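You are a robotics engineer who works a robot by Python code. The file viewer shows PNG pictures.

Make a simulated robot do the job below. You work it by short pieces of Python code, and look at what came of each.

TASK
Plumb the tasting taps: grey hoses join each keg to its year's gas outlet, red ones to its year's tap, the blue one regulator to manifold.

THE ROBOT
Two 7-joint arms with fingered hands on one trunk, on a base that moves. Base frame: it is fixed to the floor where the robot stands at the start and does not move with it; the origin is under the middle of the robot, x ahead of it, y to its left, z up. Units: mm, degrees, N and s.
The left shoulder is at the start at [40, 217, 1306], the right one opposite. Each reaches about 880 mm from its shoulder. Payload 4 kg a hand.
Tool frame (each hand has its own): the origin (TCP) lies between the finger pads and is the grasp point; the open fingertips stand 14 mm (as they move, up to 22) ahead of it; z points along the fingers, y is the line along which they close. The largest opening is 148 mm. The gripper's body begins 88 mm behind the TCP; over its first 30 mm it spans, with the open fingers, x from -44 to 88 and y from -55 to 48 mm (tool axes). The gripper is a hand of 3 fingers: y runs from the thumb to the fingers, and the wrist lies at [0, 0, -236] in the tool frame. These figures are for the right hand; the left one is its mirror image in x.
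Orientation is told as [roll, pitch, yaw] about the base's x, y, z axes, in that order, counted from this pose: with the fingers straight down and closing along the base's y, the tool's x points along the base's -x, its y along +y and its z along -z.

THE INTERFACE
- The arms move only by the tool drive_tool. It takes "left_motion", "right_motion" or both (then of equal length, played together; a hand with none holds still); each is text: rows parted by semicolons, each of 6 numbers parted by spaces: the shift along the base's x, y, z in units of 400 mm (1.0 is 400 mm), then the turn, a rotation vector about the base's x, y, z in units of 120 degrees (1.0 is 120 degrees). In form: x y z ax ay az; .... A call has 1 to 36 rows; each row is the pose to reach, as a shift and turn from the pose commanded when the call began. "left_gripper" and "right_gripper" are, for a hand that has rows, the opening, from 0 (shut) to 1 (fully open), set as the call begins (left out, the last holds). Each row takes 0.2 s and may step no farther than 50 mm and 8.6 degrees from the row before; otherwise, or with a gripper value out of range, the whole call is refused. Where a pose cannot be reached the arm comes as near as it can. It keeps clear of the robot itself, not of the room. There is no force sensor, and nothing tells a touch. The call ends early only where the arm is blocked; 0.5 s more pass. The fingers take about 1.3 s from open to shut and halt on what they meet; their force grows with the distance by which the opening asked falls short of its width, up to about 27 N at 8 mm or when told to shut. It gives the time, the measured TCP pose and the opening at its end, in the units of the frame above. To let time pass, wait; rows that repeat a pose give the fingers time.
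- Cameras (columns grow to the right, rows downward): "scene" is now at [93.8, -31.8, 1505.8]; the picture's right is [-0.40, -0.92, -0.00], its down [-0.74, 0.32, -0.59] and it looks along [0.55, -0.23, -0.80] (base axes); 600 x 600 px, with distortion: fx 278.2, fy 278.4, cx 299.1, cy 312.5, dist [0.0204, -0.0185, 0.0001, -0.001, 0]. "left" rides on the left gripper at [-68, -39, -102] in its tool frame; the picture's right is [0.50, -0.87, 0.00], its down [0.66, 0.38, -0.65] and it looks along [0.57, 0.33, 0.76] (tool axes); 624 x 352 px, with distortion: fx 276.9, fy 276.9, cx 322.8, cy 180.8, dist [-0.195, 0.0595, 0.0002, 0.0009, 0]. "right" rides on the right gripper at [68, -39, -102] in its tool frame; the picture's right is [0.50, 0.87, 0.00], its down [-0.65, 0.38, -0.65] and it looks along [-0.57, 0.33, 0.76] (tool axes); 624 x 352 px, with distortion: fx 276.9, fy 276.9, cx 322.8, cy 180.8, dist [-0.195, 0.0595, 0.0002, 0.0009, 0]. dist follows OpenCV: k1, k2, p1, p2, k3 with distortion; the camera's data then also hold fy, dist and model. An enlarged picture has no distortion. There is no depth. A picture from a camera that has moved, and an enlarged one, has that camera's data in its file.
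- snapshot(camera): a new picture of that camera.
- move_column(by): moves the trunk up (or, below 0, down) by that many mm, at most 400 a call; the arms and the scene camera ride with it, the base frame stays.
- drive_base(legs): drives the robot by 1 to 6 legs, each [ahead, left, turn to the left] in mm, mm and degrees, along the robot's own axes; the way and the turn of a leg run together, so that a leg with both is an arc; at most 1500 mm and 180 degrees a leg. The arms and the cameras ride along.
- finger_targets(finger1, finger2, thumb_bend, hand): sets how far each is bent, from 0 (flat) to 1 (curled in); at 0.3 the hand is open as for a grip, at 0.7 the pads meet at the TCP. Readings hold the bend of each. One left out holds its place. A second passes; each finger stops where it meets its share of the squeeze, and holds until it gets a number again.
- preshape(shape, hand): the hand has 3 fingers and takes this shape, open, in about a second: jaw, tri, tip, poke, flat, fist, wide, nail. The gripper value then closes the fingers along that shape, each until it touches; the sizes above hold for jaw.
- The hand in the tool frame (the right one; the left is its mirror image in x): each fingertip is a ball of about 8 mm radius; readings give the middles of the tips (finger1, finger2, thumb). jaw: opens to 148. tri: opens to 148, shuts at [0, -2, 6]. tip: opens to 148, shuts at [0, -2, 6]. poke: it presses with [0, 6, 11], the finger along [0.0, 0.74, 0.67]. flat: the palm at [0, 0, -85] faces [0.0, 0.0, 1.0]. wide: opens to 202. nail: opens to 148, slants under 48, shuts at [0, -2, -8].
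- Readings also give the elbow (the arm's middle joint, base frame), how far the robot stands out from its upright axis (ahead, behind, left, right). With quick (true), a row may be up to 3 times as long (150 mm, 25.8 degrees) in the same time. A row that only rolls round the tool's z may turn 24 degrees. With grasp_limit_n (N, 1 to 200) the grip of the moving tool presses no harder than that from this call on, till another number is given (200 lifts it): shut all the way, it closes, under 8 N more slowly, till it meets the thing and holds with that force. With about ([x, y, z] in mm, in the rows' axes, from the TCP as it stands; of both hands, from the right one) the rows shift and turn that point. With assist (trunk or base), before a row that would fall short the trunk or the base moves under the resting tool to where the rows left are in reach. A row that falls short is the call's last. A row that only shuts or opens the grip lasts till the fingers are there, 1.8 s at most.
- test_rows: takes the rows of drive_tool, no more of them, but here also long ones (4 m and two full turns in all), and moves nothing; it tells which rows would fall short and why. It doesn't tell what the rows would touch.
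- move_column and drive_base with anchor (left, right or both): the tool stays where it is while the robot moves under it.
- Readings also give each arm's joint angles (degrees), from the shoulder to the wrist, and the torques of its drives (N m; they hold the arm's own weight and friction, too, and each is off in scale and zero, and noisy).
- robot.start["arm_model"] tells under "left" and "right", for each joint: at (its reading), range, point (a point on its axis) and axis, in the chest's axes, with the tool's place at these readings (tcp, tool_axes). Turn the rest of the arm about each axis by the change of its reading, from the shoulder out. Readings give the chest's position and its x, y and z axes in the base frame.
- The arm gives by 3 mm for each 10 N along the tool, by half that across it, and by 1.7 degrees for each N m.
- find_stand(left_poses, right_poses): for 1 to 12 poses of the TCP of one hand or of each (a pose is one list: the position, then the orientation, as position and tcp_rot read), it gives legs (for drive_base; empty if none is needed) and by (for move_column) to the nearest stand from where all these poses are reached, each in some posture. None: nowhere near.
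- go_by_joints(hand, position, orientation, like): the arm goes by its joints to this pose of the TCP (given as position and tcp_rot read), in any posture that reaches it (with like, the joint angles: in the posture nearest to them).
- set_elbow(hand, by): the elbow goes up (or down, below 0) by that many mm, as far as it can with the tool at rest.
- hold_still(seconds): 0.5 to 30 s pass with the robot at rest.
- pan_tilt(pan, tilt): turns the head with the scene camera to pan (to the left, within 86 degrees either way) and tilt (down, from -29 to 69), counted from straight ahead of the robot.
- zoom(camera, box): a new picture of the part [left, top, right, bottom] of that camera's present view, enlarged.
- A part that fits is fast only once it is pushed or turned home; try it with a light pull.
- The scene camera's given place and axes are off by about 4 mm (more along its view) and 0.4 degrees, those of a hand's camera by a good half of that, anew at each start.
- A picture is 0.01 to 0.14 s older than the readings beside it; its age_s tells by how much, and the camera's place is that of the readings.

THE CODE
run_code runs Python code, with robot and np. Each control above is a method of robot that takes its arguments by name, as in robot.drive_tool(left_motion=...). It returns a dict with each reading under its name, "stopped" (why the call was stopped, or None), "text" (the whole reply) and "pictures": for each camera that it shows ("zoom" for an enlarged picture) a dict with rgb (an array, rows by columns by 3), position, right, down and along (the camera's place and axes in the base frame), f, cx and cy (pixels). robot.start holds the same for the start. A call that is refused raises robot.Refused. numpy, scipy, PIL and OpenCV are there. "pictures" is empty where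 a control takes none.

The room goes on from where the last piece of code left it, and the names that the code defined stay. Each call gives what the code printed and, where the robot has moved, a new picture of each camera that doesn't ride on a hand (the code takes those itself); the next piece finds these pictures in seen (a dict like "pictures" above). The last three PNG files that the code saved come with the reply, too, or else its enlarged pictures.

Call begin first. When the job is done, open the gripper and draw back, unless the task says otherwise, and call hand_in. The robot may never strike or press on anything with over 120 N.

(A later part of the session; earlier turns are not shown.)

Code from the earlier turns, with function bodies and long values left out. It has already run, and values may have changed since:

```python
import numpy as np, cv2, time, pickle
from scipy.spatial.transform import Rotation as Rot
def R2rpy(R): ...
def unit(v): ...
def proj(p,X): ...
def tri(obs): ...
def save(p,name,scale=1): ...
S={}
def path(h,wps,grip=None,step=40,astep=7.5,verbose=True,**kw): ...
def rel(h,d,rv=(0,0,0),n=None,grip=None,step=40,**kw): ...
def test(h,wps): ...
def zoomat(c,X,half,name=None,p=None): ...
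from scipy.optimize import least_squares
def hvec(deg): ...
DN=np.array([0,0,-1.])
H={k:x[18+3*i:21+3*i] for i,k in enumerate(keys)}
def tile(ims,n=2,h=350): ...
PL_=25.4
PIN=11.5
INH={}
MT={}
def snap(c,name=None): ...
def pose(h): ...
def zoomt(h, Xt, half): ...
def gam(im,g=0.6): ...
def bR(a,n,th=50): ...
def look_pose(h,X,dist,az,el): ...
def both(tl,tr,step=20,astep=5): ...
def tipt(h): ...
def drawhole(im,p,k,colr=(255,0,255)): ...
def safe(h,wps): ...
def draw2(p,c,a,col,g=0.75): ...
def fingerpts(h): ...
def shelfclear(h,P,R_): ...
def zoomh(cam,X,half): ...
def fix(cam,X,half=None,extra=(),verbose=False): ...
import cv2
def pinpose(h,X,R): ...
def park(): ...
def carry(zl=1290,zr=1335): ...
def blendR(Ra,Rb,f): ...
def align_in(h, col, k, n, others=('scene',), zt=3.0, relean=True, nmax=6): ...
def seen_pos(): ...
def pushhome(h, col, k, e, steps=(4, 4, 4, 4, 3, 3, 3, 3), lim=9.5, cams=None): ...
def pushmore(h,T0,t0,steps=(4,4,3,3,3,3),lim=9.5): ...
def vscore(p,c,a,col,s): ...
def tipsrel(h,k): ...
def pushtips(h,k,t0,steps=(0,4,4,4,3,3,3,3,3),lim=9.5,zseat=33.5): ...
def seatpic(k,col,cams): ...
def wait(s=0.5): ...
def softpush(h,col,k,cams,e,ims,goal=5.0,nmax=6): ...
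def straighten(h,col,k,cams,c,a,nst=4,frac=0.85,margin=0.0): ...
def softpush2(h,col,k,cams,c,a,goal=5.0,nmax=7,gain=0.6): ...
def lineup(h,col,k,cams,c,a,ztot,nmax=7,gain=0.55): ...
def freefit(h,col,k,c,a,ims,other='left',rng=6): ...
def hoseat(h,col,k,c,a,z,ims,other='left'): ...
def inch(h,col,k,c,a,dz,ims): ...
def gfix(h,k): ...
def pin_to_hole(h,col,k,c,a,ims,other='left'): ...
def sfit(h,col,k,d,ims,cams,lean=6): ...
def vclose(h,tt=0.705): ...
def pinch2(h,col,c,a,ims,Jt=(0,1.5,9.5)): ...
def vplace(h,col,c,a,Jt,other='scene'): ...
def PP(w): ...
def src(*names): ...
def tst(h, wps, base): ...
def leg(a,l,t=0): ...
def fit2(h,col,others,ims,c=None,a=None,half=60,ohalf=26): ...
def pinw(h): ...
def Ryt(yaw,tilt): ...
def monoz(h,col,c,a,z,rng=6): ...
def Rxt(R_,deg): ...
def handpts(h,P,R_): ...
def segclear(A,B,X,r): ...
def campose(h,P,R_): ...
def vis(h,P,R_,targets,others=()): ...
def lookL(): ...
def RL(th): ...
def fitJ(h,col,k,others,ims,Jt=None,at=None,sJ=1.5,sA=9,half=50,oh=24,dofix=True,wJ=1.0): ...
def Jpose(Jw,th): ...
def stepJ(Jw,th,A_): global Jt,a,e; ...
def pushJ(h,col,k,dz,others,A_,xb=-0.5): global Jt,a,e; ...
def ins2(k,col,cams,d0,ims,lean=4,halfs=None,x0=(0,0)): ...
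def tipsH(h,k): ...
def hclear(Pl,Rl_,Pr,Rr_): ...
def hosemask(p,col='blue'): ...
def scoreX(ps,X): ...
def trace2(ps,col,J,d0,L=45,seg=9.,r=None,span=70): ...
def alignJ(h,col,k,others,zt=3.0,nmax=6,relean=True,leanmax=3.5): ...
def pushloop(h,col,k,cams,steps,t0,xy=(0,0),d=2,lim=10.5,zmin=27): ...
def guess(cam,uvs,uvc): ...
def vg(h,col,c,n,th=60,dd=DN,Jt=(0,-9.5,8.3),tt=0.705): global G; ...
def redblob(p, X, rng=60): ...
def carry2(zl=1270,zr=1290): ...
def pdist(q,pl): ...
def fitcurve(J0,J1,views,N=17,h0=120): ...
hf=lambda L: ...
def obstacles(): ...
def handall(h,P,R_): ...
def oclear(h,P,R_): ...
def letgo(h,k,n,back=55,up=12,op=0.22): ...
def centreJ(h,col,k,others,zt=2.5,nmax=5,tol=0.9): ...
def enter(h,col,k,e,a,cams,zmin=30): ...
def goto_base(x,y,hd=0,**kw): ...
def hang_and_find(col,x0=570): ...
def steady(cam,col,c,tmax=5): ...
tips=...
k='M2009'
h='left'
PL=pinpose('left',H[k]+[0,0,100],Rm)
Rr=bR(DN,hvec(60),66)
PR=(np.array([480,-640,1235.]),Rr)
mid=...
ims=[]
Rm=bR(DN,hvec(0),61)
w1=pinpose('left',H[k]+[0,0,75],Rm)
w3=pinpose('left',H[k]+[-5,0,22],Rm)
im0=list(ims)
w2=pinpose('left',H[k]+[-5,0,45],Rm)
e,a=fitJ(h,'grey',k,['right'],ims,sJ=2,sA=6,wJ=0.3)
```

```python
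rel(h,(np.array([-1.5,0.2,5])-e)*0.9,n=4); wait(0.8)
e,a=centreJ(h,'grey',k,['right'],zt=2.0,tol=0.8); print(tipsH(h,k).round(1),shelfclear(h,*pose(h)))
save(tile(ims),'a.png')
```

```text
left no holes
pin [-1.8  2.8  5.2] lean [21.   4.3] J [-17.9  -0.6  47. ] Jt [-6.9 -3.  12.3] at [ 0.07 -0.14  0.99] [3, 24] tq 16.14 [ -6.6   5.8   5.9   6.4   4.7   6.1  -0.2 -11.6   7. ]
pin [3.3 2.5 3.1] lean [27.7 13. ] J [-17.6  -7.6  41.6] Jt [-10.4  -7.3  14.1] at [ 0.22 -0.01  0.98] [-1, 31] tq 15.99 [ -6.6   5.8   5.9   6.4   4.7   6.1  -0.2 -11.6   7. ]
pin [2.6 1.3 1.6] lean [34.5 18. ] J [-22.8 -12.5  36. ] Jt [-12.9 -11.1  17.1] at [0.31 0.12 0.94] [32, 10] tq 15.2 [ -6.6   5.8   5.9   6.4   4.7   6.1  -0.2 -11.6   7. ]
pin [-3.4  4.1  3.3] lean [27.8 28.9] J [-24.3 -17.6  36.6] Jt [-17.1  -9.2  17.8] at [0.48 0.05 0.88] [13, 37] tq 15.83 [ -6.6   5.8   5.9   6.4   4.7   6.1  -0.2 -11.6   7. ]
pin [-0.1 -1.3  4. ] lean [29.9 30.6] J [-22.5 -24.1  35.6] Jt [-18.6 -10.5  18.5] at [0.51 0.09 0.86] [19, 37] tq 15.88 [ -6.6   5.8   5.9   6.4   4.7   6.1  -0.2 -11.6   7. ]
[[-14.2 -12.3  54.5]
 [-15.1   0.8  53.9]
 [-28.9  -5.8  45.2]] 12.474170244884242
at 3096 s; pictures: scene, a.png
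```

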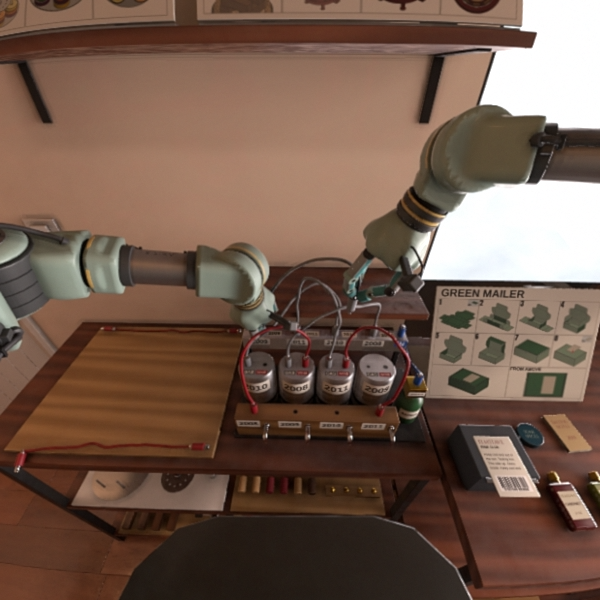

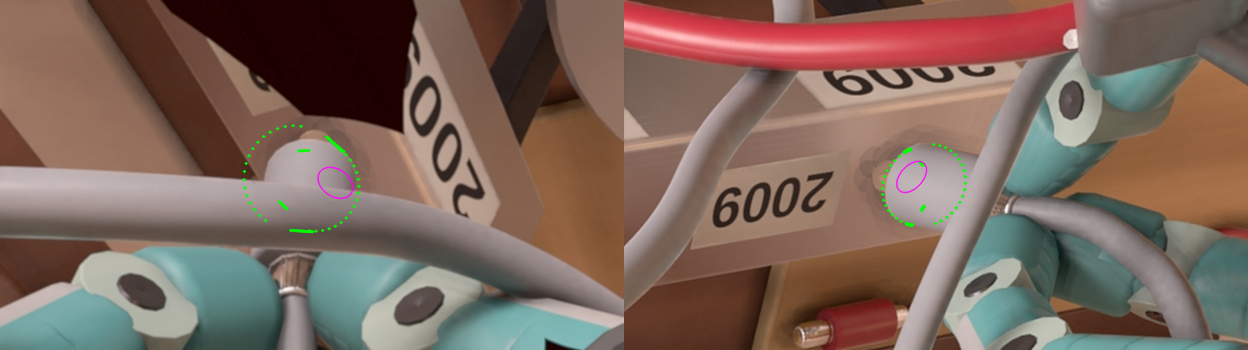

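```python
Jt0=np.array([-3.5,-3.4,10.2]); at0=unit([-0.06,-0.16,0.98]); INH['left']=(Jt0+20.7*at0,at0)
P,R_=pose(h); e=P+R_@tipt(h)-H[k]; print(e)
rel(h,[0,0,3],n=2); rel(h,np.array([-1.5,0,4])-e-[0,0,3],n=5); wait(1)
P,R_=pose(h); e=P+R_@tipt(h)-H[k]; print(e)
fix('right',H[k]+[-20,0,0],90,verbose=True)
V=zoomt(h,Jt0+34*at0,36); W=zoomh('right',H[k]+[-4,0,12],16)
c=P+R_@INH[h][0]; a=R_@at0
save(tile([drawhole(draw2(p,c,a,'grey'),p,k) for p in (V,W)]+[gam(V['rgb']),gam(W['rgb'])]),'a.png')
```

```text
[ -5.12 -11.6    4.13]
[-2.59  0.52  4.3 ]
right fix [ 0.15  0.09  0.02 -0.01  0.01  0.01] ['W2010']
at 3100 s; pictures: scene, a.png
```

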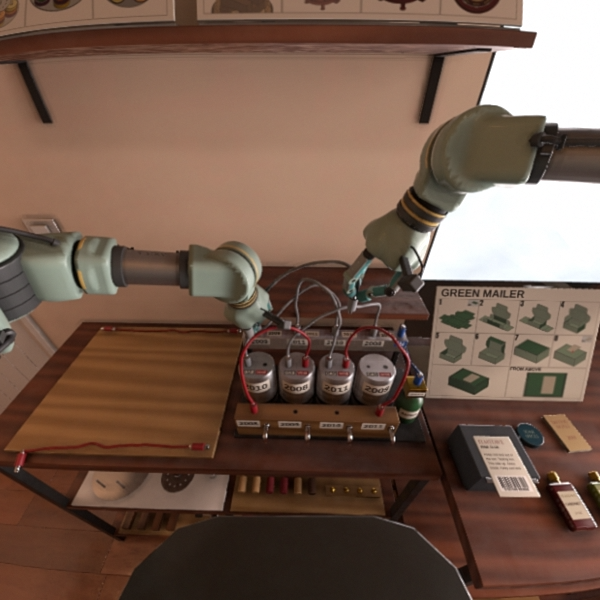

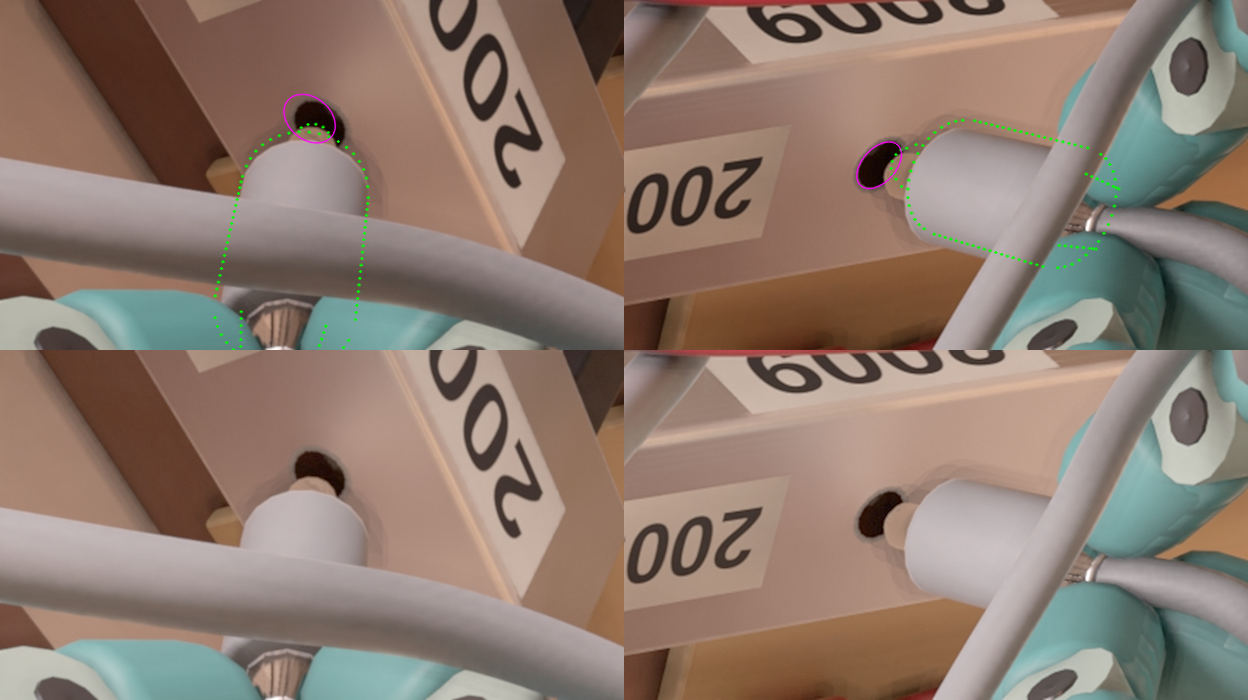

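```python
def shiftpic(p,X,uv):
    q=dict(p); d=np.array(uv,float)-proj(p,X); q['cx']=p['cx']+d[0]; q['cy']=p['cy']+d[1]; return q
def fitT(ps,col,c,a,rng=3.0,asd=1.5):
    r_=np.random.default_rng(0); e1=unit(np.cross(a,[0.3,1,0.1])); e2=np.cross(a,e1); tip=c+24.2*a
    def ca(x): a_=unit(a+e1*np.radians(x[3])+e2*np.radians(x[4])); return tip+x[:3]-24.2*a_,a_
    def sc(x,s): c_,a_=ca(x); return sum(vscore(p,c_,a_,col,s) for p in ps)-0.5*(x[:3]@x[:3])/rng**2-1.0*(x[3:]@x[3:])/asd**2
    x=np.zeros(5); sd=np.array([rng/2]*3+[asd]*2)
    for s,m in ((0.8,1),(0.6,.7),(0.45,.5),(0.35,.3),(0.3,.2),(0.25,.12)):
        C=[x]+[x+sd*m*r_.normal(size=5) for _ in range(60)]; x=C[int(np.argmax([sc(y,s) for y in C]))]
    return ca(x)
V2=shiftpic(V,H[k],(319,124)); W2=shiftpic(W,H[k],(256,164))
print(tri([(V2,(313,149)),(W2,(277,176))])[0]-H[k])
c2,a2=fitT([V2,W2],'grey',c+[1,-1,0],a); print(c2+24.2*a2-H[k],np.degrees(np.arcsin(a2[:2])))
save(tile([drawhole(draw2(p,c2,a2,'grey'),p,k) for p in (V2,W2)]),'a.png')
```

```text
[-0.02  1.34  3.76]
[-1.04 -0.32  4.3 ] [20.11 -4.79]
at 3100 s; pictures: a.png
```

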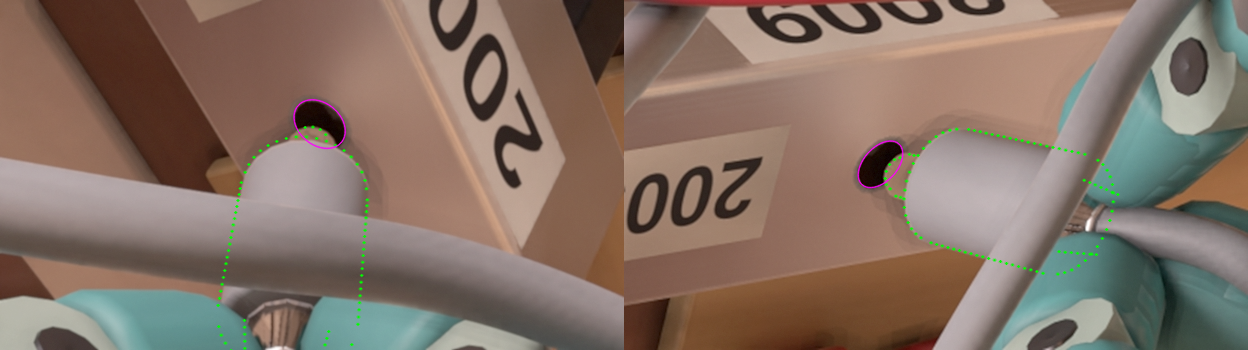

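```python
t0=S['left_joint torques'][0]; T0=tipsH(h,k); print(T0.round(1),t0)
rel(h,[0.5,-0.3,-6.2],n=5); wait(0.8)
def lookM():
    V=zoomt('left',Jt0+34*at0,36); W=zoomh('right',H[k]+[-4,0,16],19)
    T=tipsH('left',k); print('tips',T.round(1).tolist(),'dtq %.1f'%(t0-S['left_joint torques'][0]),'shelf %.1f'%shelfclear('left',*pose('left')),tips('left').ravel())
    return V,W
V,W=lookM(); save(tile([drawhole(gam(p['rgb']).copy(),p,k) for p in (V,W)]),'a.png')
```

```text
left no holes
[[-11.1   1.   53.8]
 [-12.   14.1  53.2]
 [-25.8   7.5  44.5]] 16.12
tips [[-12.1, 0.6, 46.9], [-13.6, 12.0, 47.5], [-25.5, 5.2, 40.5]] dtq 1.0 shelf 10.6 [ -5.2   4.7   6.8   6.2   3.6   5.6  -0.6 -10.1   5.9]
at 3104 s; pictures: scene, a.png
```

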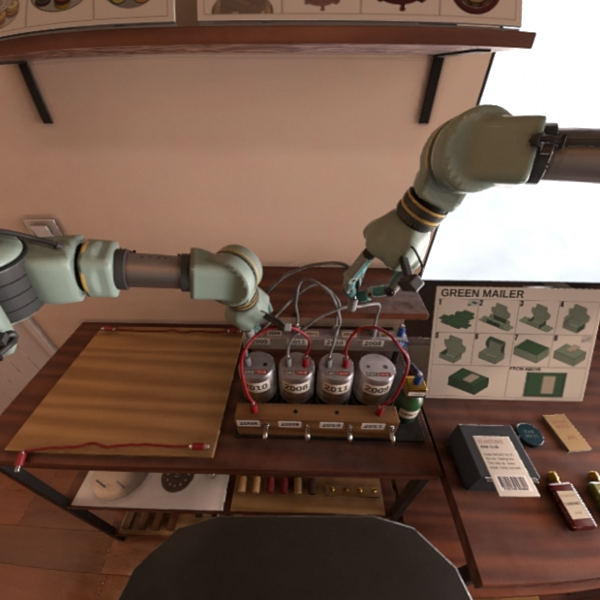

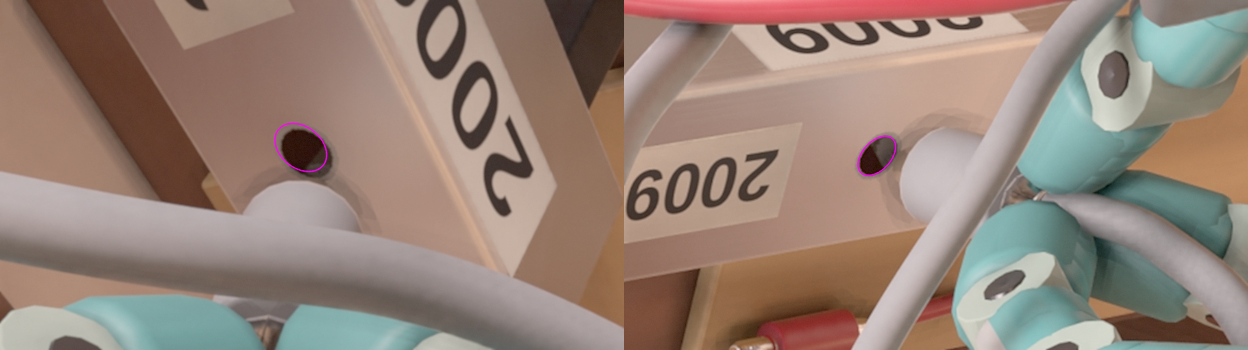

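```python
rel(h,[-1,0,16],n=5); wait(1)
INH['left']=(Jt0+20.7*at0,at0)
e,a=fitJ(h,'grey',k,['right'],ims,Jt=Jt0,at=at0,sJ=1.5,sA=8,wJ=1.0); print(tipsH(h,k).round(1))
print(zoomh('left',H[k],20)['position']-H[k],zoomh('right',H[k],20)['position']-H[k])
V,W=lookM(); save(tile(ims+[gam(V['rgb']),gam(W['rgb'])]),'a.png')
```

```text
pin [-0.7  8.1 15.7] lean [23.   8.7] J [-18.3   1.3  56.5] Jt [-4.8 -3.5  9.5] at [ 0.15 -0.1   0.98] [11, 28] tq 16.64 [-7.5  7.3  7.6  8.4  4.6  7.   0.6 -9.1  6.1]
[[ -9.7  -1.5  63.3]
 [-12.3  14.4  62.7]
 [-24.8   6.7  56.7]]
[-105.07  -62.8   136.86] [-203.73 -233.91  289.59]
tips [[-9.7, -1.5, 63.3], [-12.3, 14.4, 62.7], [-24.8, 6.7, 56.7]] dtq -0.5 shelf 8.2 [-7.5  7.3  7.6  8.4  4.6  7.   0.6 -9.1  6.1]
at 3108 s; pictures: scene, a.png
```

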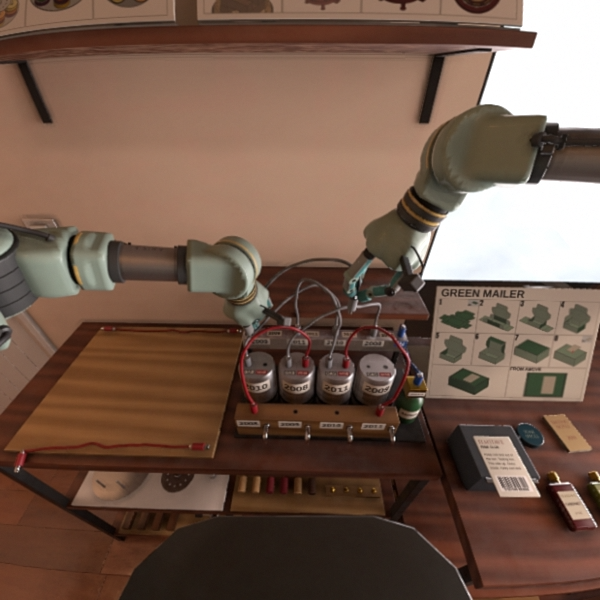

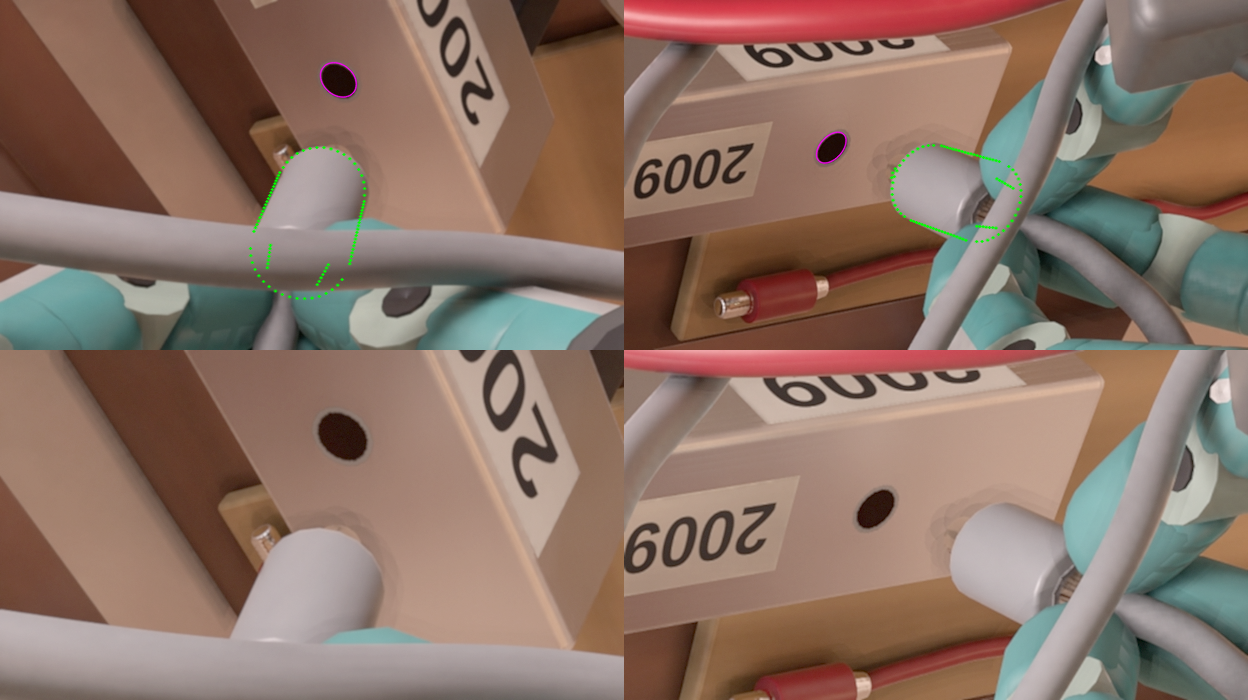

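```python
X=H[k]+[0,0,10]
for az,el,dist,off in ((30,12,390,-25),(30,12,390,25),(25,14,380,28),(32,15,370,25)):
    al=np.array([np.cos(np.radians(el))*np.cos(np.radians(az)),np.cos(np.radians(el))*np.sin(np.radians(az)),-np.sin(np.radians(el))]); C=X-al*dist
    for el2 in (el,el+15):
        a2=az+off; al2=np.array([np.cos(np.radians(el2))*np.cos(np.radians(a2)),np.cos(np.radians(el2))*np.sin(np.radians(a2)),-np.sin(np.radians(el2))])
        Pq,Rq=look_pose('right',C+al2*100,100,a2,el2)
        print(az,off,el2,'cam',C.round(),'tcp',Pq.round(),'tip',(Pq+Rq@tipt('right')).round(),'wrist',(Pq-236*Rq[:,2]).round(),R2rpy(Rq).round(),'ob %.0f'%oclear('right',Pq,Rq),test('right',[(np.array([420,-650,1230.]),pose('right')[1]),(Pq,Rq)])[:60].replace('\n',' '))
print(pose('left')[0]-236*pose('left')[1][:,2],S['left_elbow'])
```

```text
30 -25 12 cam [ 289. -633. 1125.] tcp [ 412. -622. 1091.] tip [ 439. -636. 1041.] wrist [ 270. -635. 1279.] [ 21. -32. -31.] ob 96 right hand would fall short: row 2 (row 2: joint 4 at its en
30 -25 27 cam [ 289. -633. 1125.] tcp [ 400. -623. 1060.] tip [ 412. -638. 1006.] wrist [ 311. -631. 1279.] [ 12. -19. -27.] ob 95 every row is in reach right fingertips at the last pose, as 
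30 25 12 cam [ 289. -633. 1125.] tcp [ 360. -532. 1091.] tip [ 387. -520. 1041.] wrist [ 278. -649. 1279.] [ 21. -32.  19.] ob 128 right hand would fall short: row 2 (row 2: joint 4 at its en
30 25 27 cam [ 289. -633. 1125.] tcp [ 353. -542. 1060.] tip [ 372. -542. 1006.] wrist [ 301. -615. 1279.] [ 12. -19.  23.] ob 127 every row is in reach right fingertips at the last pose, as 
25 28 14 cam [ 285. -598. 1136.] tcp [ 359. -500. 1098.] tip [ 386. -491. 1047.] wrist [ 277. -609. 1291.] [ 19. -30.  18.] ob 113 every row is in reach right fingertips at the last pose, as 
25 28 29 cam [ 285. -598. 1136.] tcp [ 351. -511. 1067.] tip [ 369. -513. 1012.] wrist [ 301. -577. 1289.] [ 10. -17.  21.] ob 113 every row is in reach right fingertips at the last pose, as 
32 25 15 cam [ 316. -632. 1140.] tcp [ 383. -529. 1100.] tip [ 408. -519. 1048.] wrist [ 310. -641. 1295.] [ 19. -29.  22.] ob 105 every row is in reach right fingertips at the last pose, as 
32 25 30 cam [ 316. -632. 1140.] tcp [ 375. -542. 1069.] tip [ 393. -543. 1014.] wrist [ 332. -607. 1292.] [ 10. -17.  26.] ob 105 every row is in reach right fingertips at the last pose, as 
[ 484.83 -437.17 1306.62] [375.5, -180.4, 1364.1]
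at 3108 s; pictures: scene
```

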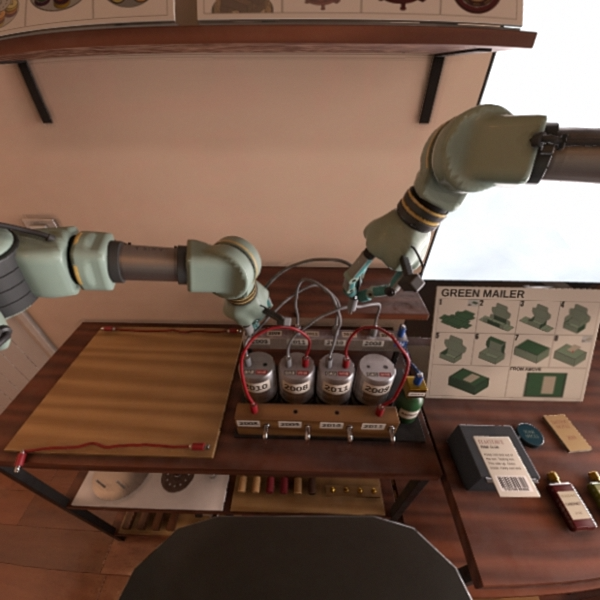

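```python
def camuv(h,P,R_,X):
    d=MT[h][1]@(R_.T@(X-P)-MT[h][0]); return 277*d[:2]/d[2]
def freeview(h,P,R_,X):
    C=P+R_@MT[h][0]; d=unit(X-C); F=fingerpts(h)@R_.T+P; c_,a_=INH[h]; F=np.vstack([F,P+(c_+np.outer([-12,0,12,22],a_))@R_.T])
    v=F-C; t=v@d; return (np.linalg.norm(v-t[:,None]*d,axis=1)-11).min()
res=[]
for az,el,dist in ((30,14,370),(32,18,350),(25,14,360)):
    al=np.array([np.cos(np.radians(el))*np.cos(np.radians(az)),np.cos(np.radians(el))*np.sin(np.radians(az)),-np.sin(np.radians(el))]); C=X-al*dist
    for th in (45,52,60):
        for n in (10,25,40,55,70,85):
            Rq=bR(DN,hvec(n),th); Pq=C-Rq@MT['right'][0]; uv=camuv('right',Pq,Rq,X); fv=freeview('right',Pq,Rq,X)
            if abs(uv[0])<260 and abs(uv[1])<150 and fv>6:
                t=test('right',[(np.array([420,-650,1230.]),pose('right')[1]),(Pq,Rq)])
                print(az,el,th,n,'uv',uv.round(),'free %.0f'%fv,'tcp',Pq.round(),'tip',(Pq+Rq@tipt('right')).round(),'wrist',(Pq-236*Rq[:,2]).round(),'ob %.0f'%oclear('right',Pq,Rq),t[:12])
```

```text
30 14 45 40 uv [108. -77.] free 12 tcp [ 428. -610. 1089.] tip [ 447. -593. 1037.] wrist [ 301. -717. 1256.] ob 79 right hand w
30 14 45 85 uv [-60.  69.] free 11 tcp [ 385. -529. 1089.] tip [ 386. -503. 1037.] wrist [ 370. -695. 1256.] ob 85 every row is
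30 14 52 25 uv [ 212. -125.] free 27 tcp [ 422. -644. 1077.] tip [ 439. -635. 1022.] wrist [ 290. -705. 1263.] ob 77 right hand w
30 14 52 40 uv [138. -53.] free 6 tcp [ 424. -614. 1077.] tip [ 438. -601. 1022.] wrist [ 312. -707. 1263.] ob 80 every row is
30 14 52 85 uv [-43.  83.] free 9 tcp [ 384. -535. 1077.] tip [ 385. -516. 1022.] wrist [ 372. -679. 1263.] ob 86 every row is
30 14 60 25 uv [258. -92.] free 26 tcp [ 414. -648. 1065.] tip [ 424. -642. 1008.] wrist [ 307. -697. 1269.] ob 80 every row is
30 14 60 70 uv [40. 65.] free 8 tcp [ 401. -565. 1065.] tip [ 404. -554. 1008.] wrist [ 361. -676. 1269.] ob 84 every row is
32 18 45 40 uv [ 100. -100.] free 19 tcp [ 457. -607. 1108.] tip [ 476. -589. 1056.] wrist [ 329. -714. 1275.] ob 51 every row is
32 18 45 85 uv [-63.  46.] free 10 tcp [ 413. -525. 1108.] tip [ 415. -500. 1056.] wrist [ 399. -692. 1275.] ob 58 every row is
32 18 52 40 uv [130. -76.] free 13 tcp [ 452. -611. 1096.] tip [ 466. -598. 1041.] wrist [ 341. -704. 1282.] ob 52 every row is
32 18 52 85 uv [-44.  59.] free 10 tcp [ 413. -532. 1096.] tip [ 413. -512. 1041.] wrist [ 400. -676. 1282.] ob 57 every row is
32 18 60 25 uv [ 246. -120.] free 29 tcp [ 443. -644. 1084.] tip [ 452. -639. 1026.] wrist [ 336. -694. 1288.] ob 55 every row is
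32 18 60 40 uv [165. -47.] free 7 tcp [ 446. -616. 1084.] tip [ 454. -608. 1026.] wrist [ 355. -692. 1288.] ob 54 every row is
32 18 60 70 uv [38. 43.] free 8 tcp [ 430. -562. 1084.] tip [ 433. -551. 1026.] wrist [ 389. -673. 1288.] ob 57 every row is
25 14 45 25 uv [ 151. -124.] free 25 tcp [ 422. -609. 1087.] tip [ 445. -598. 1035.] wrist [ 270. -680. 1254.] ob 88 right hand w
25 14 52 25 uv [185. -98.] free 20 tcp [ 416. -612. 1075.] tip [ 433. -603. 1020.] wrist [ 284. -673. 1261.] ob 93 right hand w
25 14 52 85 uv [-66.  96.] free 9 tcp [ 378. -503. 1075.] tip [ 379. -484. 1020.] wrist [ 366. -648. 1261.] ob 81 every row is
25 14 60 25 uv [227. -66.] free 19 tcp [ 408. -616. 1062.] tip [ 418. -610. 1005.] wrist [ 301. -666. 1267.] ob 96 every row is
25 14 60 85 uv [-49. 112.] free 11 tcp [ 378. -511. 1062.] tip [ 378. -500. 1005.] wrist [ 367. -629. 1267.] ob 85 every row is
at 3108 s; pictures: scene
```

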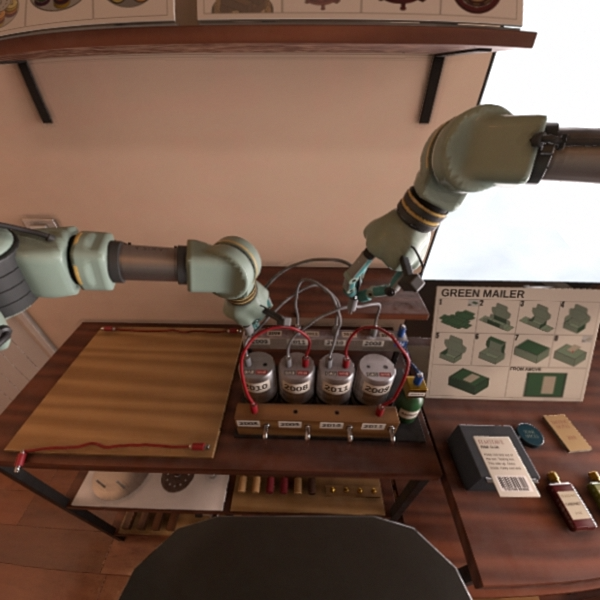

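```python
az,el,dist=31,17,355
al=np.array([np.cos(np.radians(el))*np.cos(np.radians(az)),np.cos(np.radians(el))*np.sin(np.radians(az)),-np.sin(np.radians(el))]); C=X-al*dist
Rq=bR(DN,hvec(36),51); Pq=C-Rq@MT['right'][0]; print(Pq,camuv('right',Pq,Rq,X),freeview('right',Pq,Rq,X))
wp=[(np.array([445,-635,1240.]),bR(DN,hvec(50),60)),(Pq,Rq)]; safe('right',wp); path('right',wp,step=10,astep=3); wait(1.5)
e,a=fitJ(h,'grey',k,['right'],ims,sJ=1.5,sA=6,wJ=0.6); print(tipsH(h,k).round(1),tips('right').ravel())
save(tile(ims+[gam(zoomh('right',H[k]+[-20,0,40],80)['rgb']),zoomat('scene',H[k]+[-60,-90,70],90)['rgb']]),'a.png')
```

```text
[ 444.62 -616.64 1093.3 ] [142.63 -89.07] 16.13821474972404
right at [ 444.8 -615.6 1091.5] rpy [ 39.2  -0.3 -53.9] err [ 0.18  1.04 -1.8 ] 0.4 gap 3.9
pin [-3.2  7.8 15.3] lean [20.8  8.6] J [-19.1   1.1  56.7] Jt [-5.5 -4.1  7.7] at [ 0.15 -0.14  0.98] [11, 40] tq 17.11 [-7.5  7.3  7.6  8.4  4.6  7.   0.6 -9.1  6.1]
[[ -9.2  -0.9  62.4]
 [-11.8  15.   61.6]
 [-24.2   7.2  55.7]] [  6.4   6.    5.5  -7.4   6.6   5.    0.2 -12.6   7.9]
at 3115 s; pictures: scene, a.png
```

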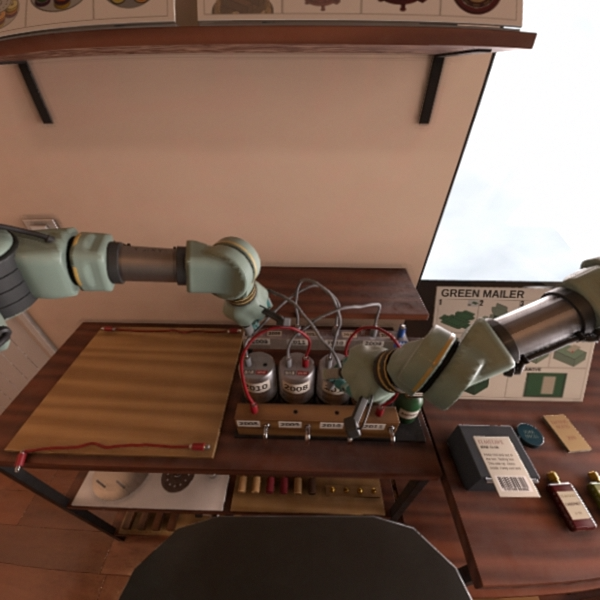

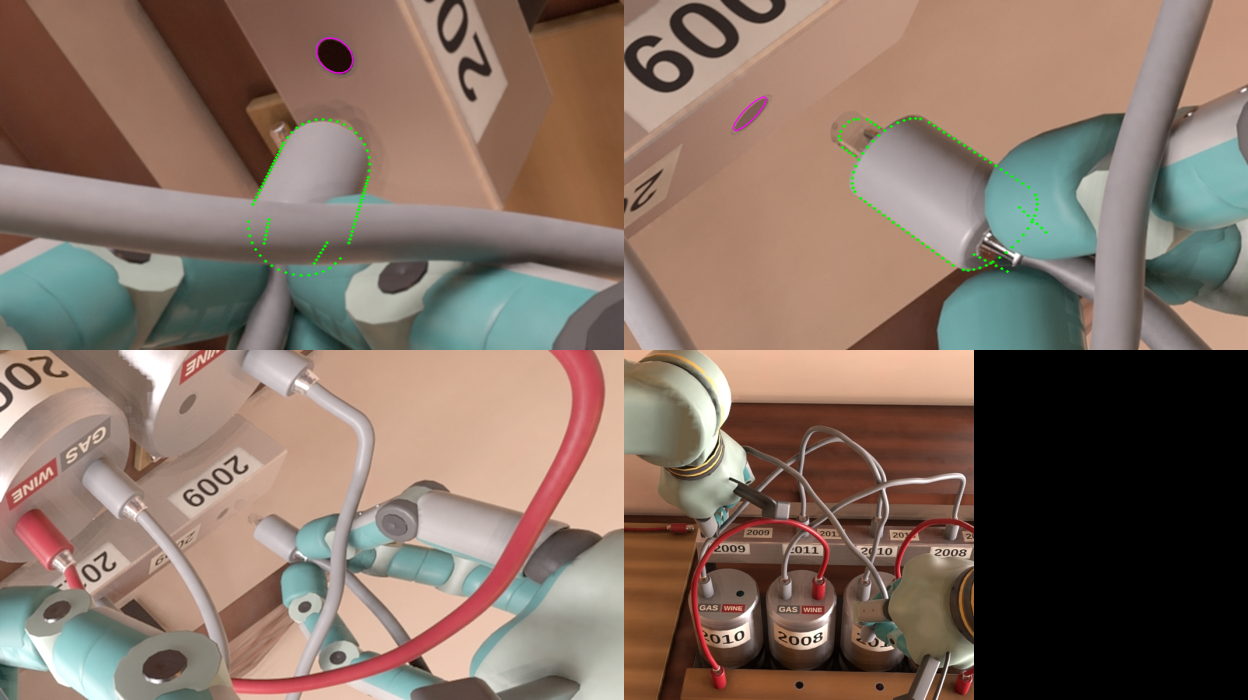

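```python
def fitM(show=True):
    fix('right',H[k]+[-30,-10,-10],70); P,R_=pose('left'); c=P+R_@INH['left'][0]; a=R_@INH['left'][1]
    V=zoomt('left',INH['left'][0]+14*INH['left'][1],36); W=zoomh('right',H[k]+[-4,0,14],15)
    c2,a2=fitT([V,W],'grey',c,a,rng=2.5,asd=2); e=c2+24.2*a2-H[k]
    print('dead',(c+24.2*a-H[k]).round(1),'fit',e.round(1),np.degrees(np.arcsin(a2[:2])).round(1),'tips',tipsH('left',k).round(1).tolist(),'tq',S['left_joint torques'][0],'shelf %.1f'%shelfclear('left',P,R_))
    save(tile([drawhole(draw2(p,c2,a2,'grey'),p,k) for p in (V,W)]+[gam(V['rgb']),gam(W['rgb'])]),'a.png'); return e,a2,V,W
rel(h,(np.array([-2,-0.7,6])-e)*0.95,n=5); wait(1)
e,a,V,W=fitM()
```

```text
dead [-3.  -1.   7.5] fit [-4.9 -3.2  7.5] [21.4  7.5] tips [[-8.5, -10.1, 54.3], [-11.1, 5.8, 53.5], [-23.5, -2.0, 47.6]] tq 17.07 shelf 7.3
at 3117 s; pictures: scene, a.png
```

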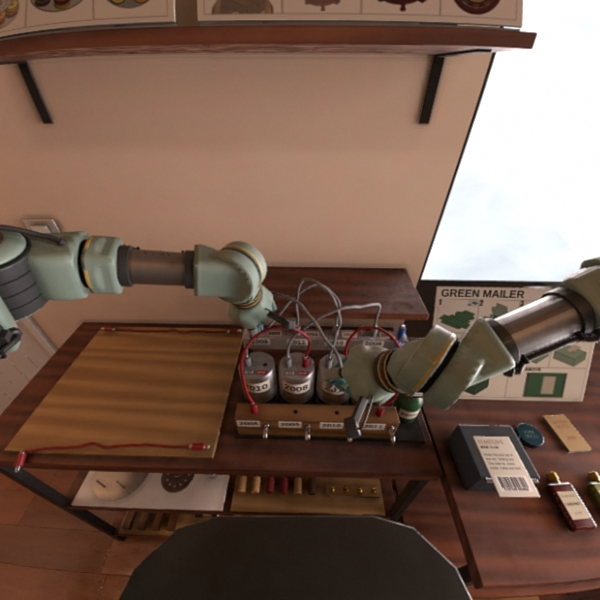

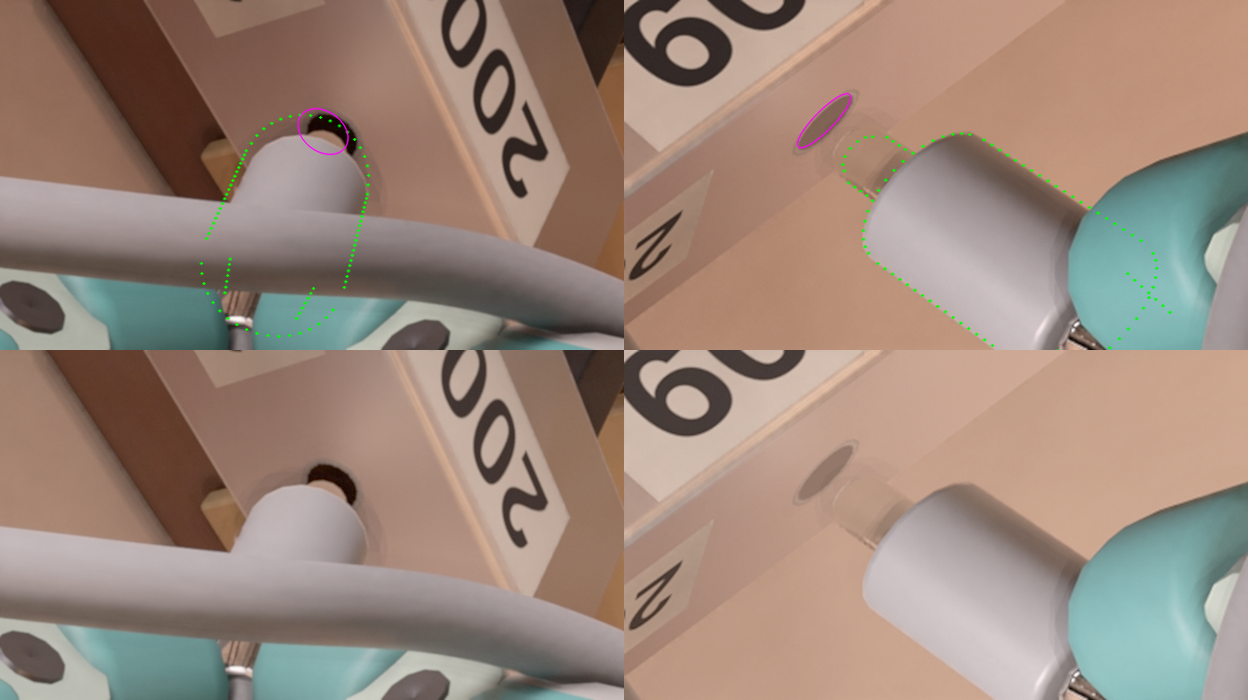

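```python
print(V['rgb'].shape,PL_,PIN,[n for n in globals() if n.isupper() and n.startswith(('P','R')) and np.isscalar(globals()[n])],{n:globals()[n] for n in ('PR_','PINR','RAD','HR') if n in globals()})
def circ(c,a,r,n=48):
    e1=unit(np.cross(a,[0.3,1,0.1])); e2=np.cross(a,e1); t=np.linspace(0,2*np.pi,n,endpoint=False); return c+r*(np.outer(np.cos(t),e1)+np.outer(np.sin(t),e2))
def pj(p,X):
    d=np.atleast_2d(X)-p['position']; z=d@p['along']; return np.c_[p['cx']+p['f']*(d@p['right'])/z,p['cy']+p['f']*(d@p['down'])/z]
def hulld(q,pts):
    hl=cv2.convexHull(q.astype(np.float32)); return np.array([cv2.pointPolygonTest(hl,(float(u),float(v)),True) for u,v in pts])
def manfit(obs,c,a,rb=8.0,rp=3.3,lp=None):
    e1=unit(np.cross(a,[0.3,1,0.1])); e2=np.cross(a,e1)
    def ca(x): return c+x[:3],unit(a+e1*np.radians(x[3])+e2*np.radians(x[4]))
    def f(x):
        c_,a_=ca(x); r=[]
        B=np.vstack([circ(c_+a_*PL_/2,a_,rb-0.4),circ(c_+a_*(PL_/2-0.6),a_,rb),circ(c_-a_*PL_/2,a_,rb)]); N=np.vstack([circ(c_+a_*(PL_/2+PIN),a_,rp-0.7),circ(c_+a_*(PL_/2+PIN-0.8),a_,rp),circ(c_,a_,rp)])
        for p,body,pin,J in obs:
            s=np.linalg.norm(c_-p['position'])/p['f']
            if len(body): r.append(hulld(pj(p,B),body)*s)
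            if len(pin): r.append(hulld(pj(p,N),pin)*s)
            if J is not None: r.append((pj(p,c_-20.7*a_)[0]-J)*s)
        return np.concatenate(r)
    x=least_squares(f,np.zeros(5)+0.01,diff_step=None,jac=lambda x:np.array([(f(x+d)-f(x-d))/0.2 for d in np.eye(5)*0.1]).T); print('res',x.fun.round(1)); return ca(x.x)
V2=shiftpic(V,H[k],(331,136)); W2=shiftpic(W,H[k],(202,122))
obs=[(V2,[(233,201),(247,171),(262,150),(285,137),(305,135),(340,147),(358,166),(365,187),(363,208)],[(310,134),(325,130),(340,137),(349,150)],(239,321)),
     (W2,[(466,212),(406,172),(348,135),(326,135),(286,160),(256,195),(240,235),(246,260),(306,305),(366,347)],[(286,153),(244,126),(222,134),(209,155),(214,170),(252,198)],None)]
P,R_=pose('left'); c2,a2=manfit(obs,P+R_@INH['left'][0],R_@INH['left'][1]); e=c2+24.2*a2-H[k]
print(e,np.degrees(np.arcsin(a2[:2])),'J',c2-20.7*a2-H[k],'Jt',R_.T@(c2-20.7*a2-P))
save(tile([drawhole(draw2(p,c2,a2,'grey'),p,k) for p in (V2,W2)]),'a.png')
```

```text
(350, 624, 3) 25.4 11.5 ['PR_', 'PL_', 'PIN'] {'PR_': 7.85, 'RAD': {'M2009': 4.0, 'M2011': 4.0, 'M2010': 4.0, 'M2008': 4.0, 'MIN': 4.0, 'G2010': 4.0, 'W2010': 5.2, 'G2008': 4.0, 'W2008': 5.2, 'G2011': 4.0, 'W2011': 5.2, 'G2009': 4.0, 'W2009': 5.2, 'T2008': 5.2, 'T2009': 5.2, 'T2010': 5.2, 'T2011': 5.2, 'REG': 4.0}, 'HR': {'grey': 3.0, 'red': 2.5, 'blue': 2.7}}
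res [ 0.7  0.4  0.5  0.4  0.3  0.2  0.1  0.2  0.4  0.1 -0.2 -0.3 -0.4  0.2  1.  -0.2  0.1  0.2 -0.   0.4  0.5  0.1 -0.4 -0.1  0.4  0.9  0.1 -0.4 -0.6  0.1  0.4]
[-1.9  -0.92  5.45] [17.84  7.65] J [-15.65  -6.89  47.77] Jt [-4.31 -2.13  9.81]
at 3117 s; pictures: a.png
```

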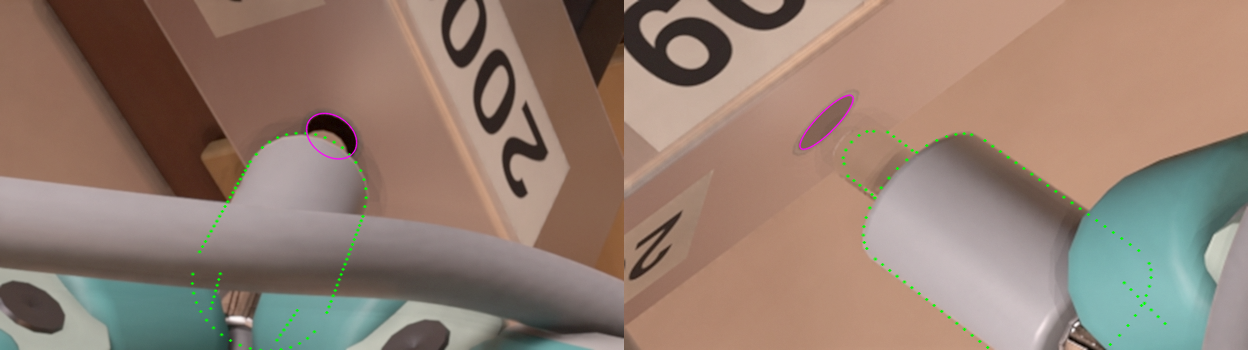

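```python
INH['left']=(R_.T@(c2-P),R_.T@a2); t0=S['left_joint torques'][0]
def lookM():
    fix('right',H[k]+[-30,-10,-10],70)
    V=zoomt('left',INH['left'][0]+14*INH['left'][1],36); W=zoomh('right',H[k]+[-4,0,16],18); P,R_=pose('left')
    T=tipsH('left',k); print('dead',(P+R_@tipt('left')-H[k]).round(1),'tips',T.round(1).tolist(),'dtq %.1f'%(t0-S['left_joint torques'][0]),'shelf %.1f'%shelfclear('left',*pose('left')),tips('left').ravel())
    return [gam(V['rgb']),gam(W['rgb'])]
rel(h,a2*3.6,n=3); wait(0.8); im=lookM(); save(tile(im),'a.png')
```

```text
dead [-1.1 -1.4  1.5] tips [[-7.3, -10.0, 50.7], [-9.8, 5.9, 49.9], [-22.3, -1.9, 44.0]] dtq 1.3 shelf 5.6 [-7.5  7.3  7.6  8.4  4.6  7.   0.6 -9.1  6.1]
at 3119 s; pictures: scene, a.png
```

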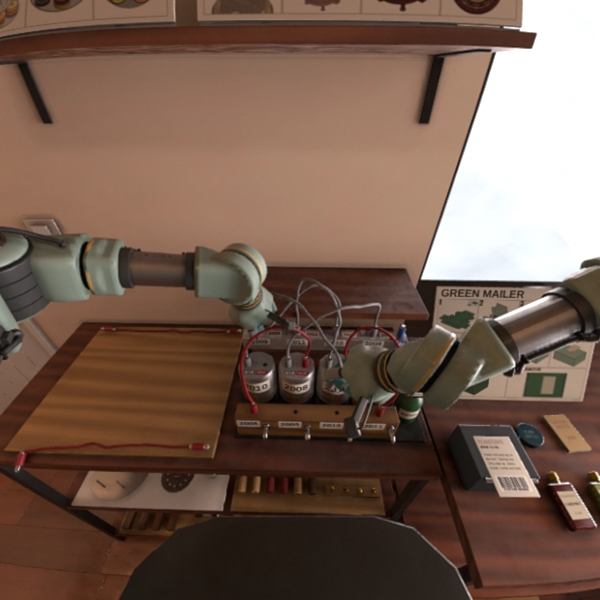

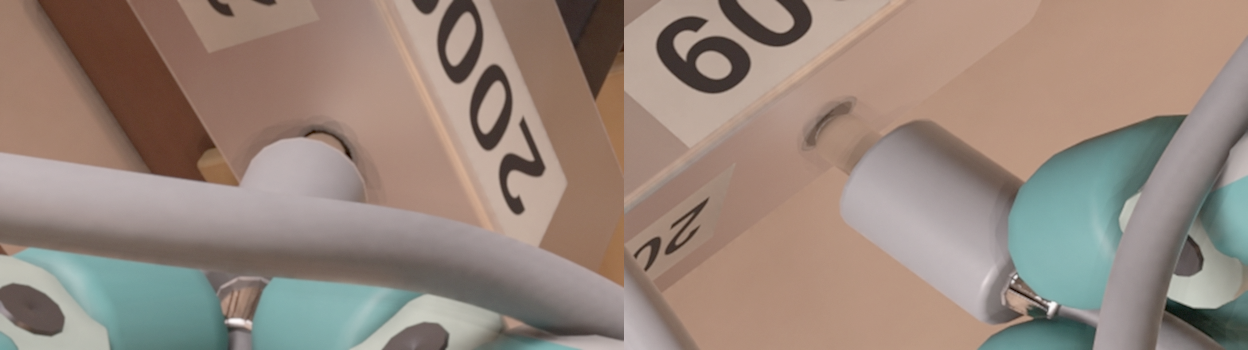

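```python
rel(h,[0.7,0.8,-3.2],n=3); wait(0.8); im=lookM(); save(tile(im),'a.png')
```

```text
dead [-0.9  2.4 -0.9] tips [[-6.5, -9.0, 48.9], [-9.2, 7.9, 46.8], [-21.6, 0.2, 41.0]] dtq 1.2 shelf 4.8 [-8.5  8.   6.5  8.4  4.6  7.   0.6 -9.1  6.1]
at 3121 s; pictures: scene, a.png
```

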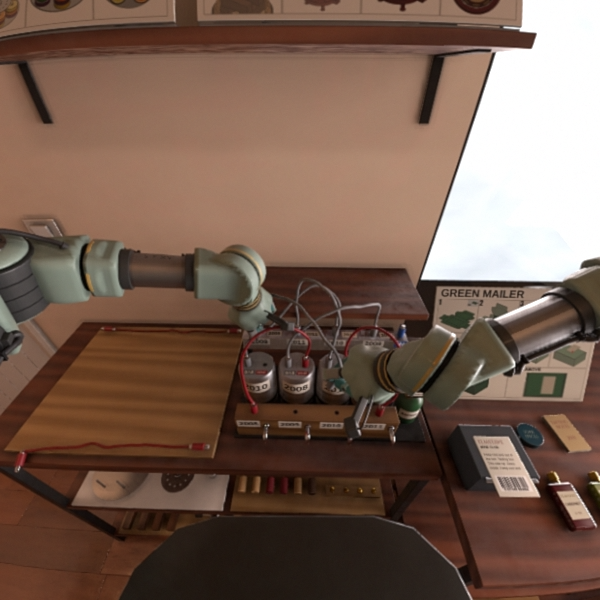

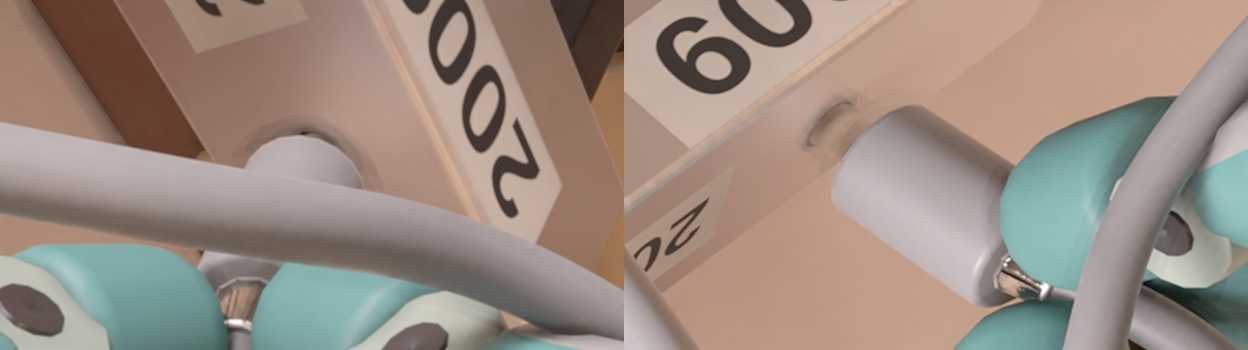

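```python
def fmid(): return tipsH('left',k)[:2].mean(0)
def goM(tgt,th,n=4):
    P,R_=pose('left'); ft=tips('left')[:2].mean(0); Rn=bR(DN,hvec(0),th); Pn=H[k]+np.array(tgt,float)-Rn@ft
    sc=shelfclear('left',Pn,Rn); print('planned shelf %.1f'%sc)
    if sc<-1.0: print('too near'); return False
    path('left',[(Pn,Rn)],step=2.0,astep=1.2,verbose=False); wait(0.6); return True
goM((-5.5,1.5,47.0),58); im=lookM(); goM((-3.5,3,46),55); im+=lookM(); save(tile(im),'a.png')
```

```text
planned shelf 2.5
dead [ 2.6  3.2 -1.1] tips [[-3.0, -7.3, 47.1], [-7.5, 9.1, 46.4], [-18.9, 1.8, 41.2]] dtq 3.0 shelf 1.3 [-8.7  8.1  7.9  7.7  3.8  6.1  0.3 -8.6  4.5]
planned shelf -0.4
dead [ 8.8  4.7 -1.1] tips [[-1.2, -5.7, 47.7], [-7.5, 10.2, 46.0], [-15.1, 4.0, 41.1]] dtq 2.9 shelf -0.4 [-9.5  9.2  7.8  6.4  3.1  5.6  0.3 -5.9  5.2]
at 3127 s; pictures: scene, a.png
```

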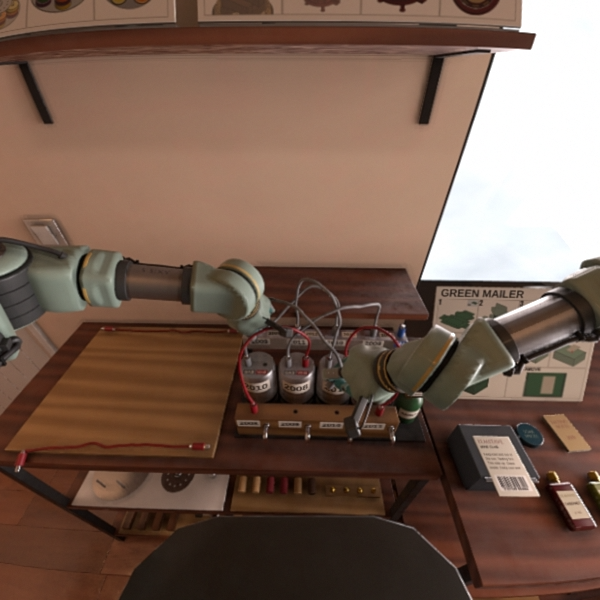

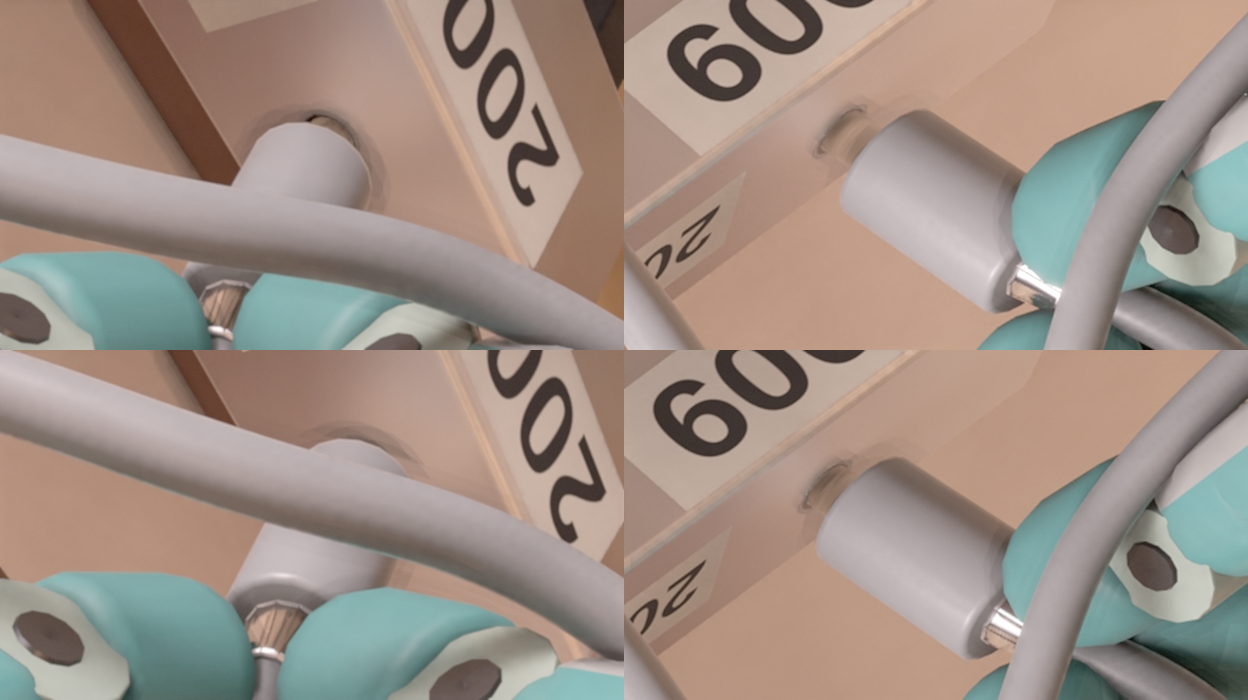

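```python
fix('right',H[k]+[-30,-10,-10],70,verbose=True); V=zoomt('left',[-3,-6,24],45); W=zoomh('right',H[k]+[-4,0,22],22)
print(proj(V,H[k]),proj(W,H[k]),S['left_bend'])
A_=[]; ins2(k,'grey',['right'],5,A_,lean=5,x0=(10,4))
save(tile([gam(V['rgb']),gam(W['rgb'])]+A_),'a.png')
```

```text
right fix [-0.44  0.21  0.3  -0.02 -0.03 -0.01] ['W2010']
[368.14  71.92] [198.01 112.31] [0.67, 0.7, 0.71]
M2009 depth 2.2 lean 21.2 8.0 J [-15.   -5.4  39.7] sc [35]
at 3127 s; pictures: a.png
```

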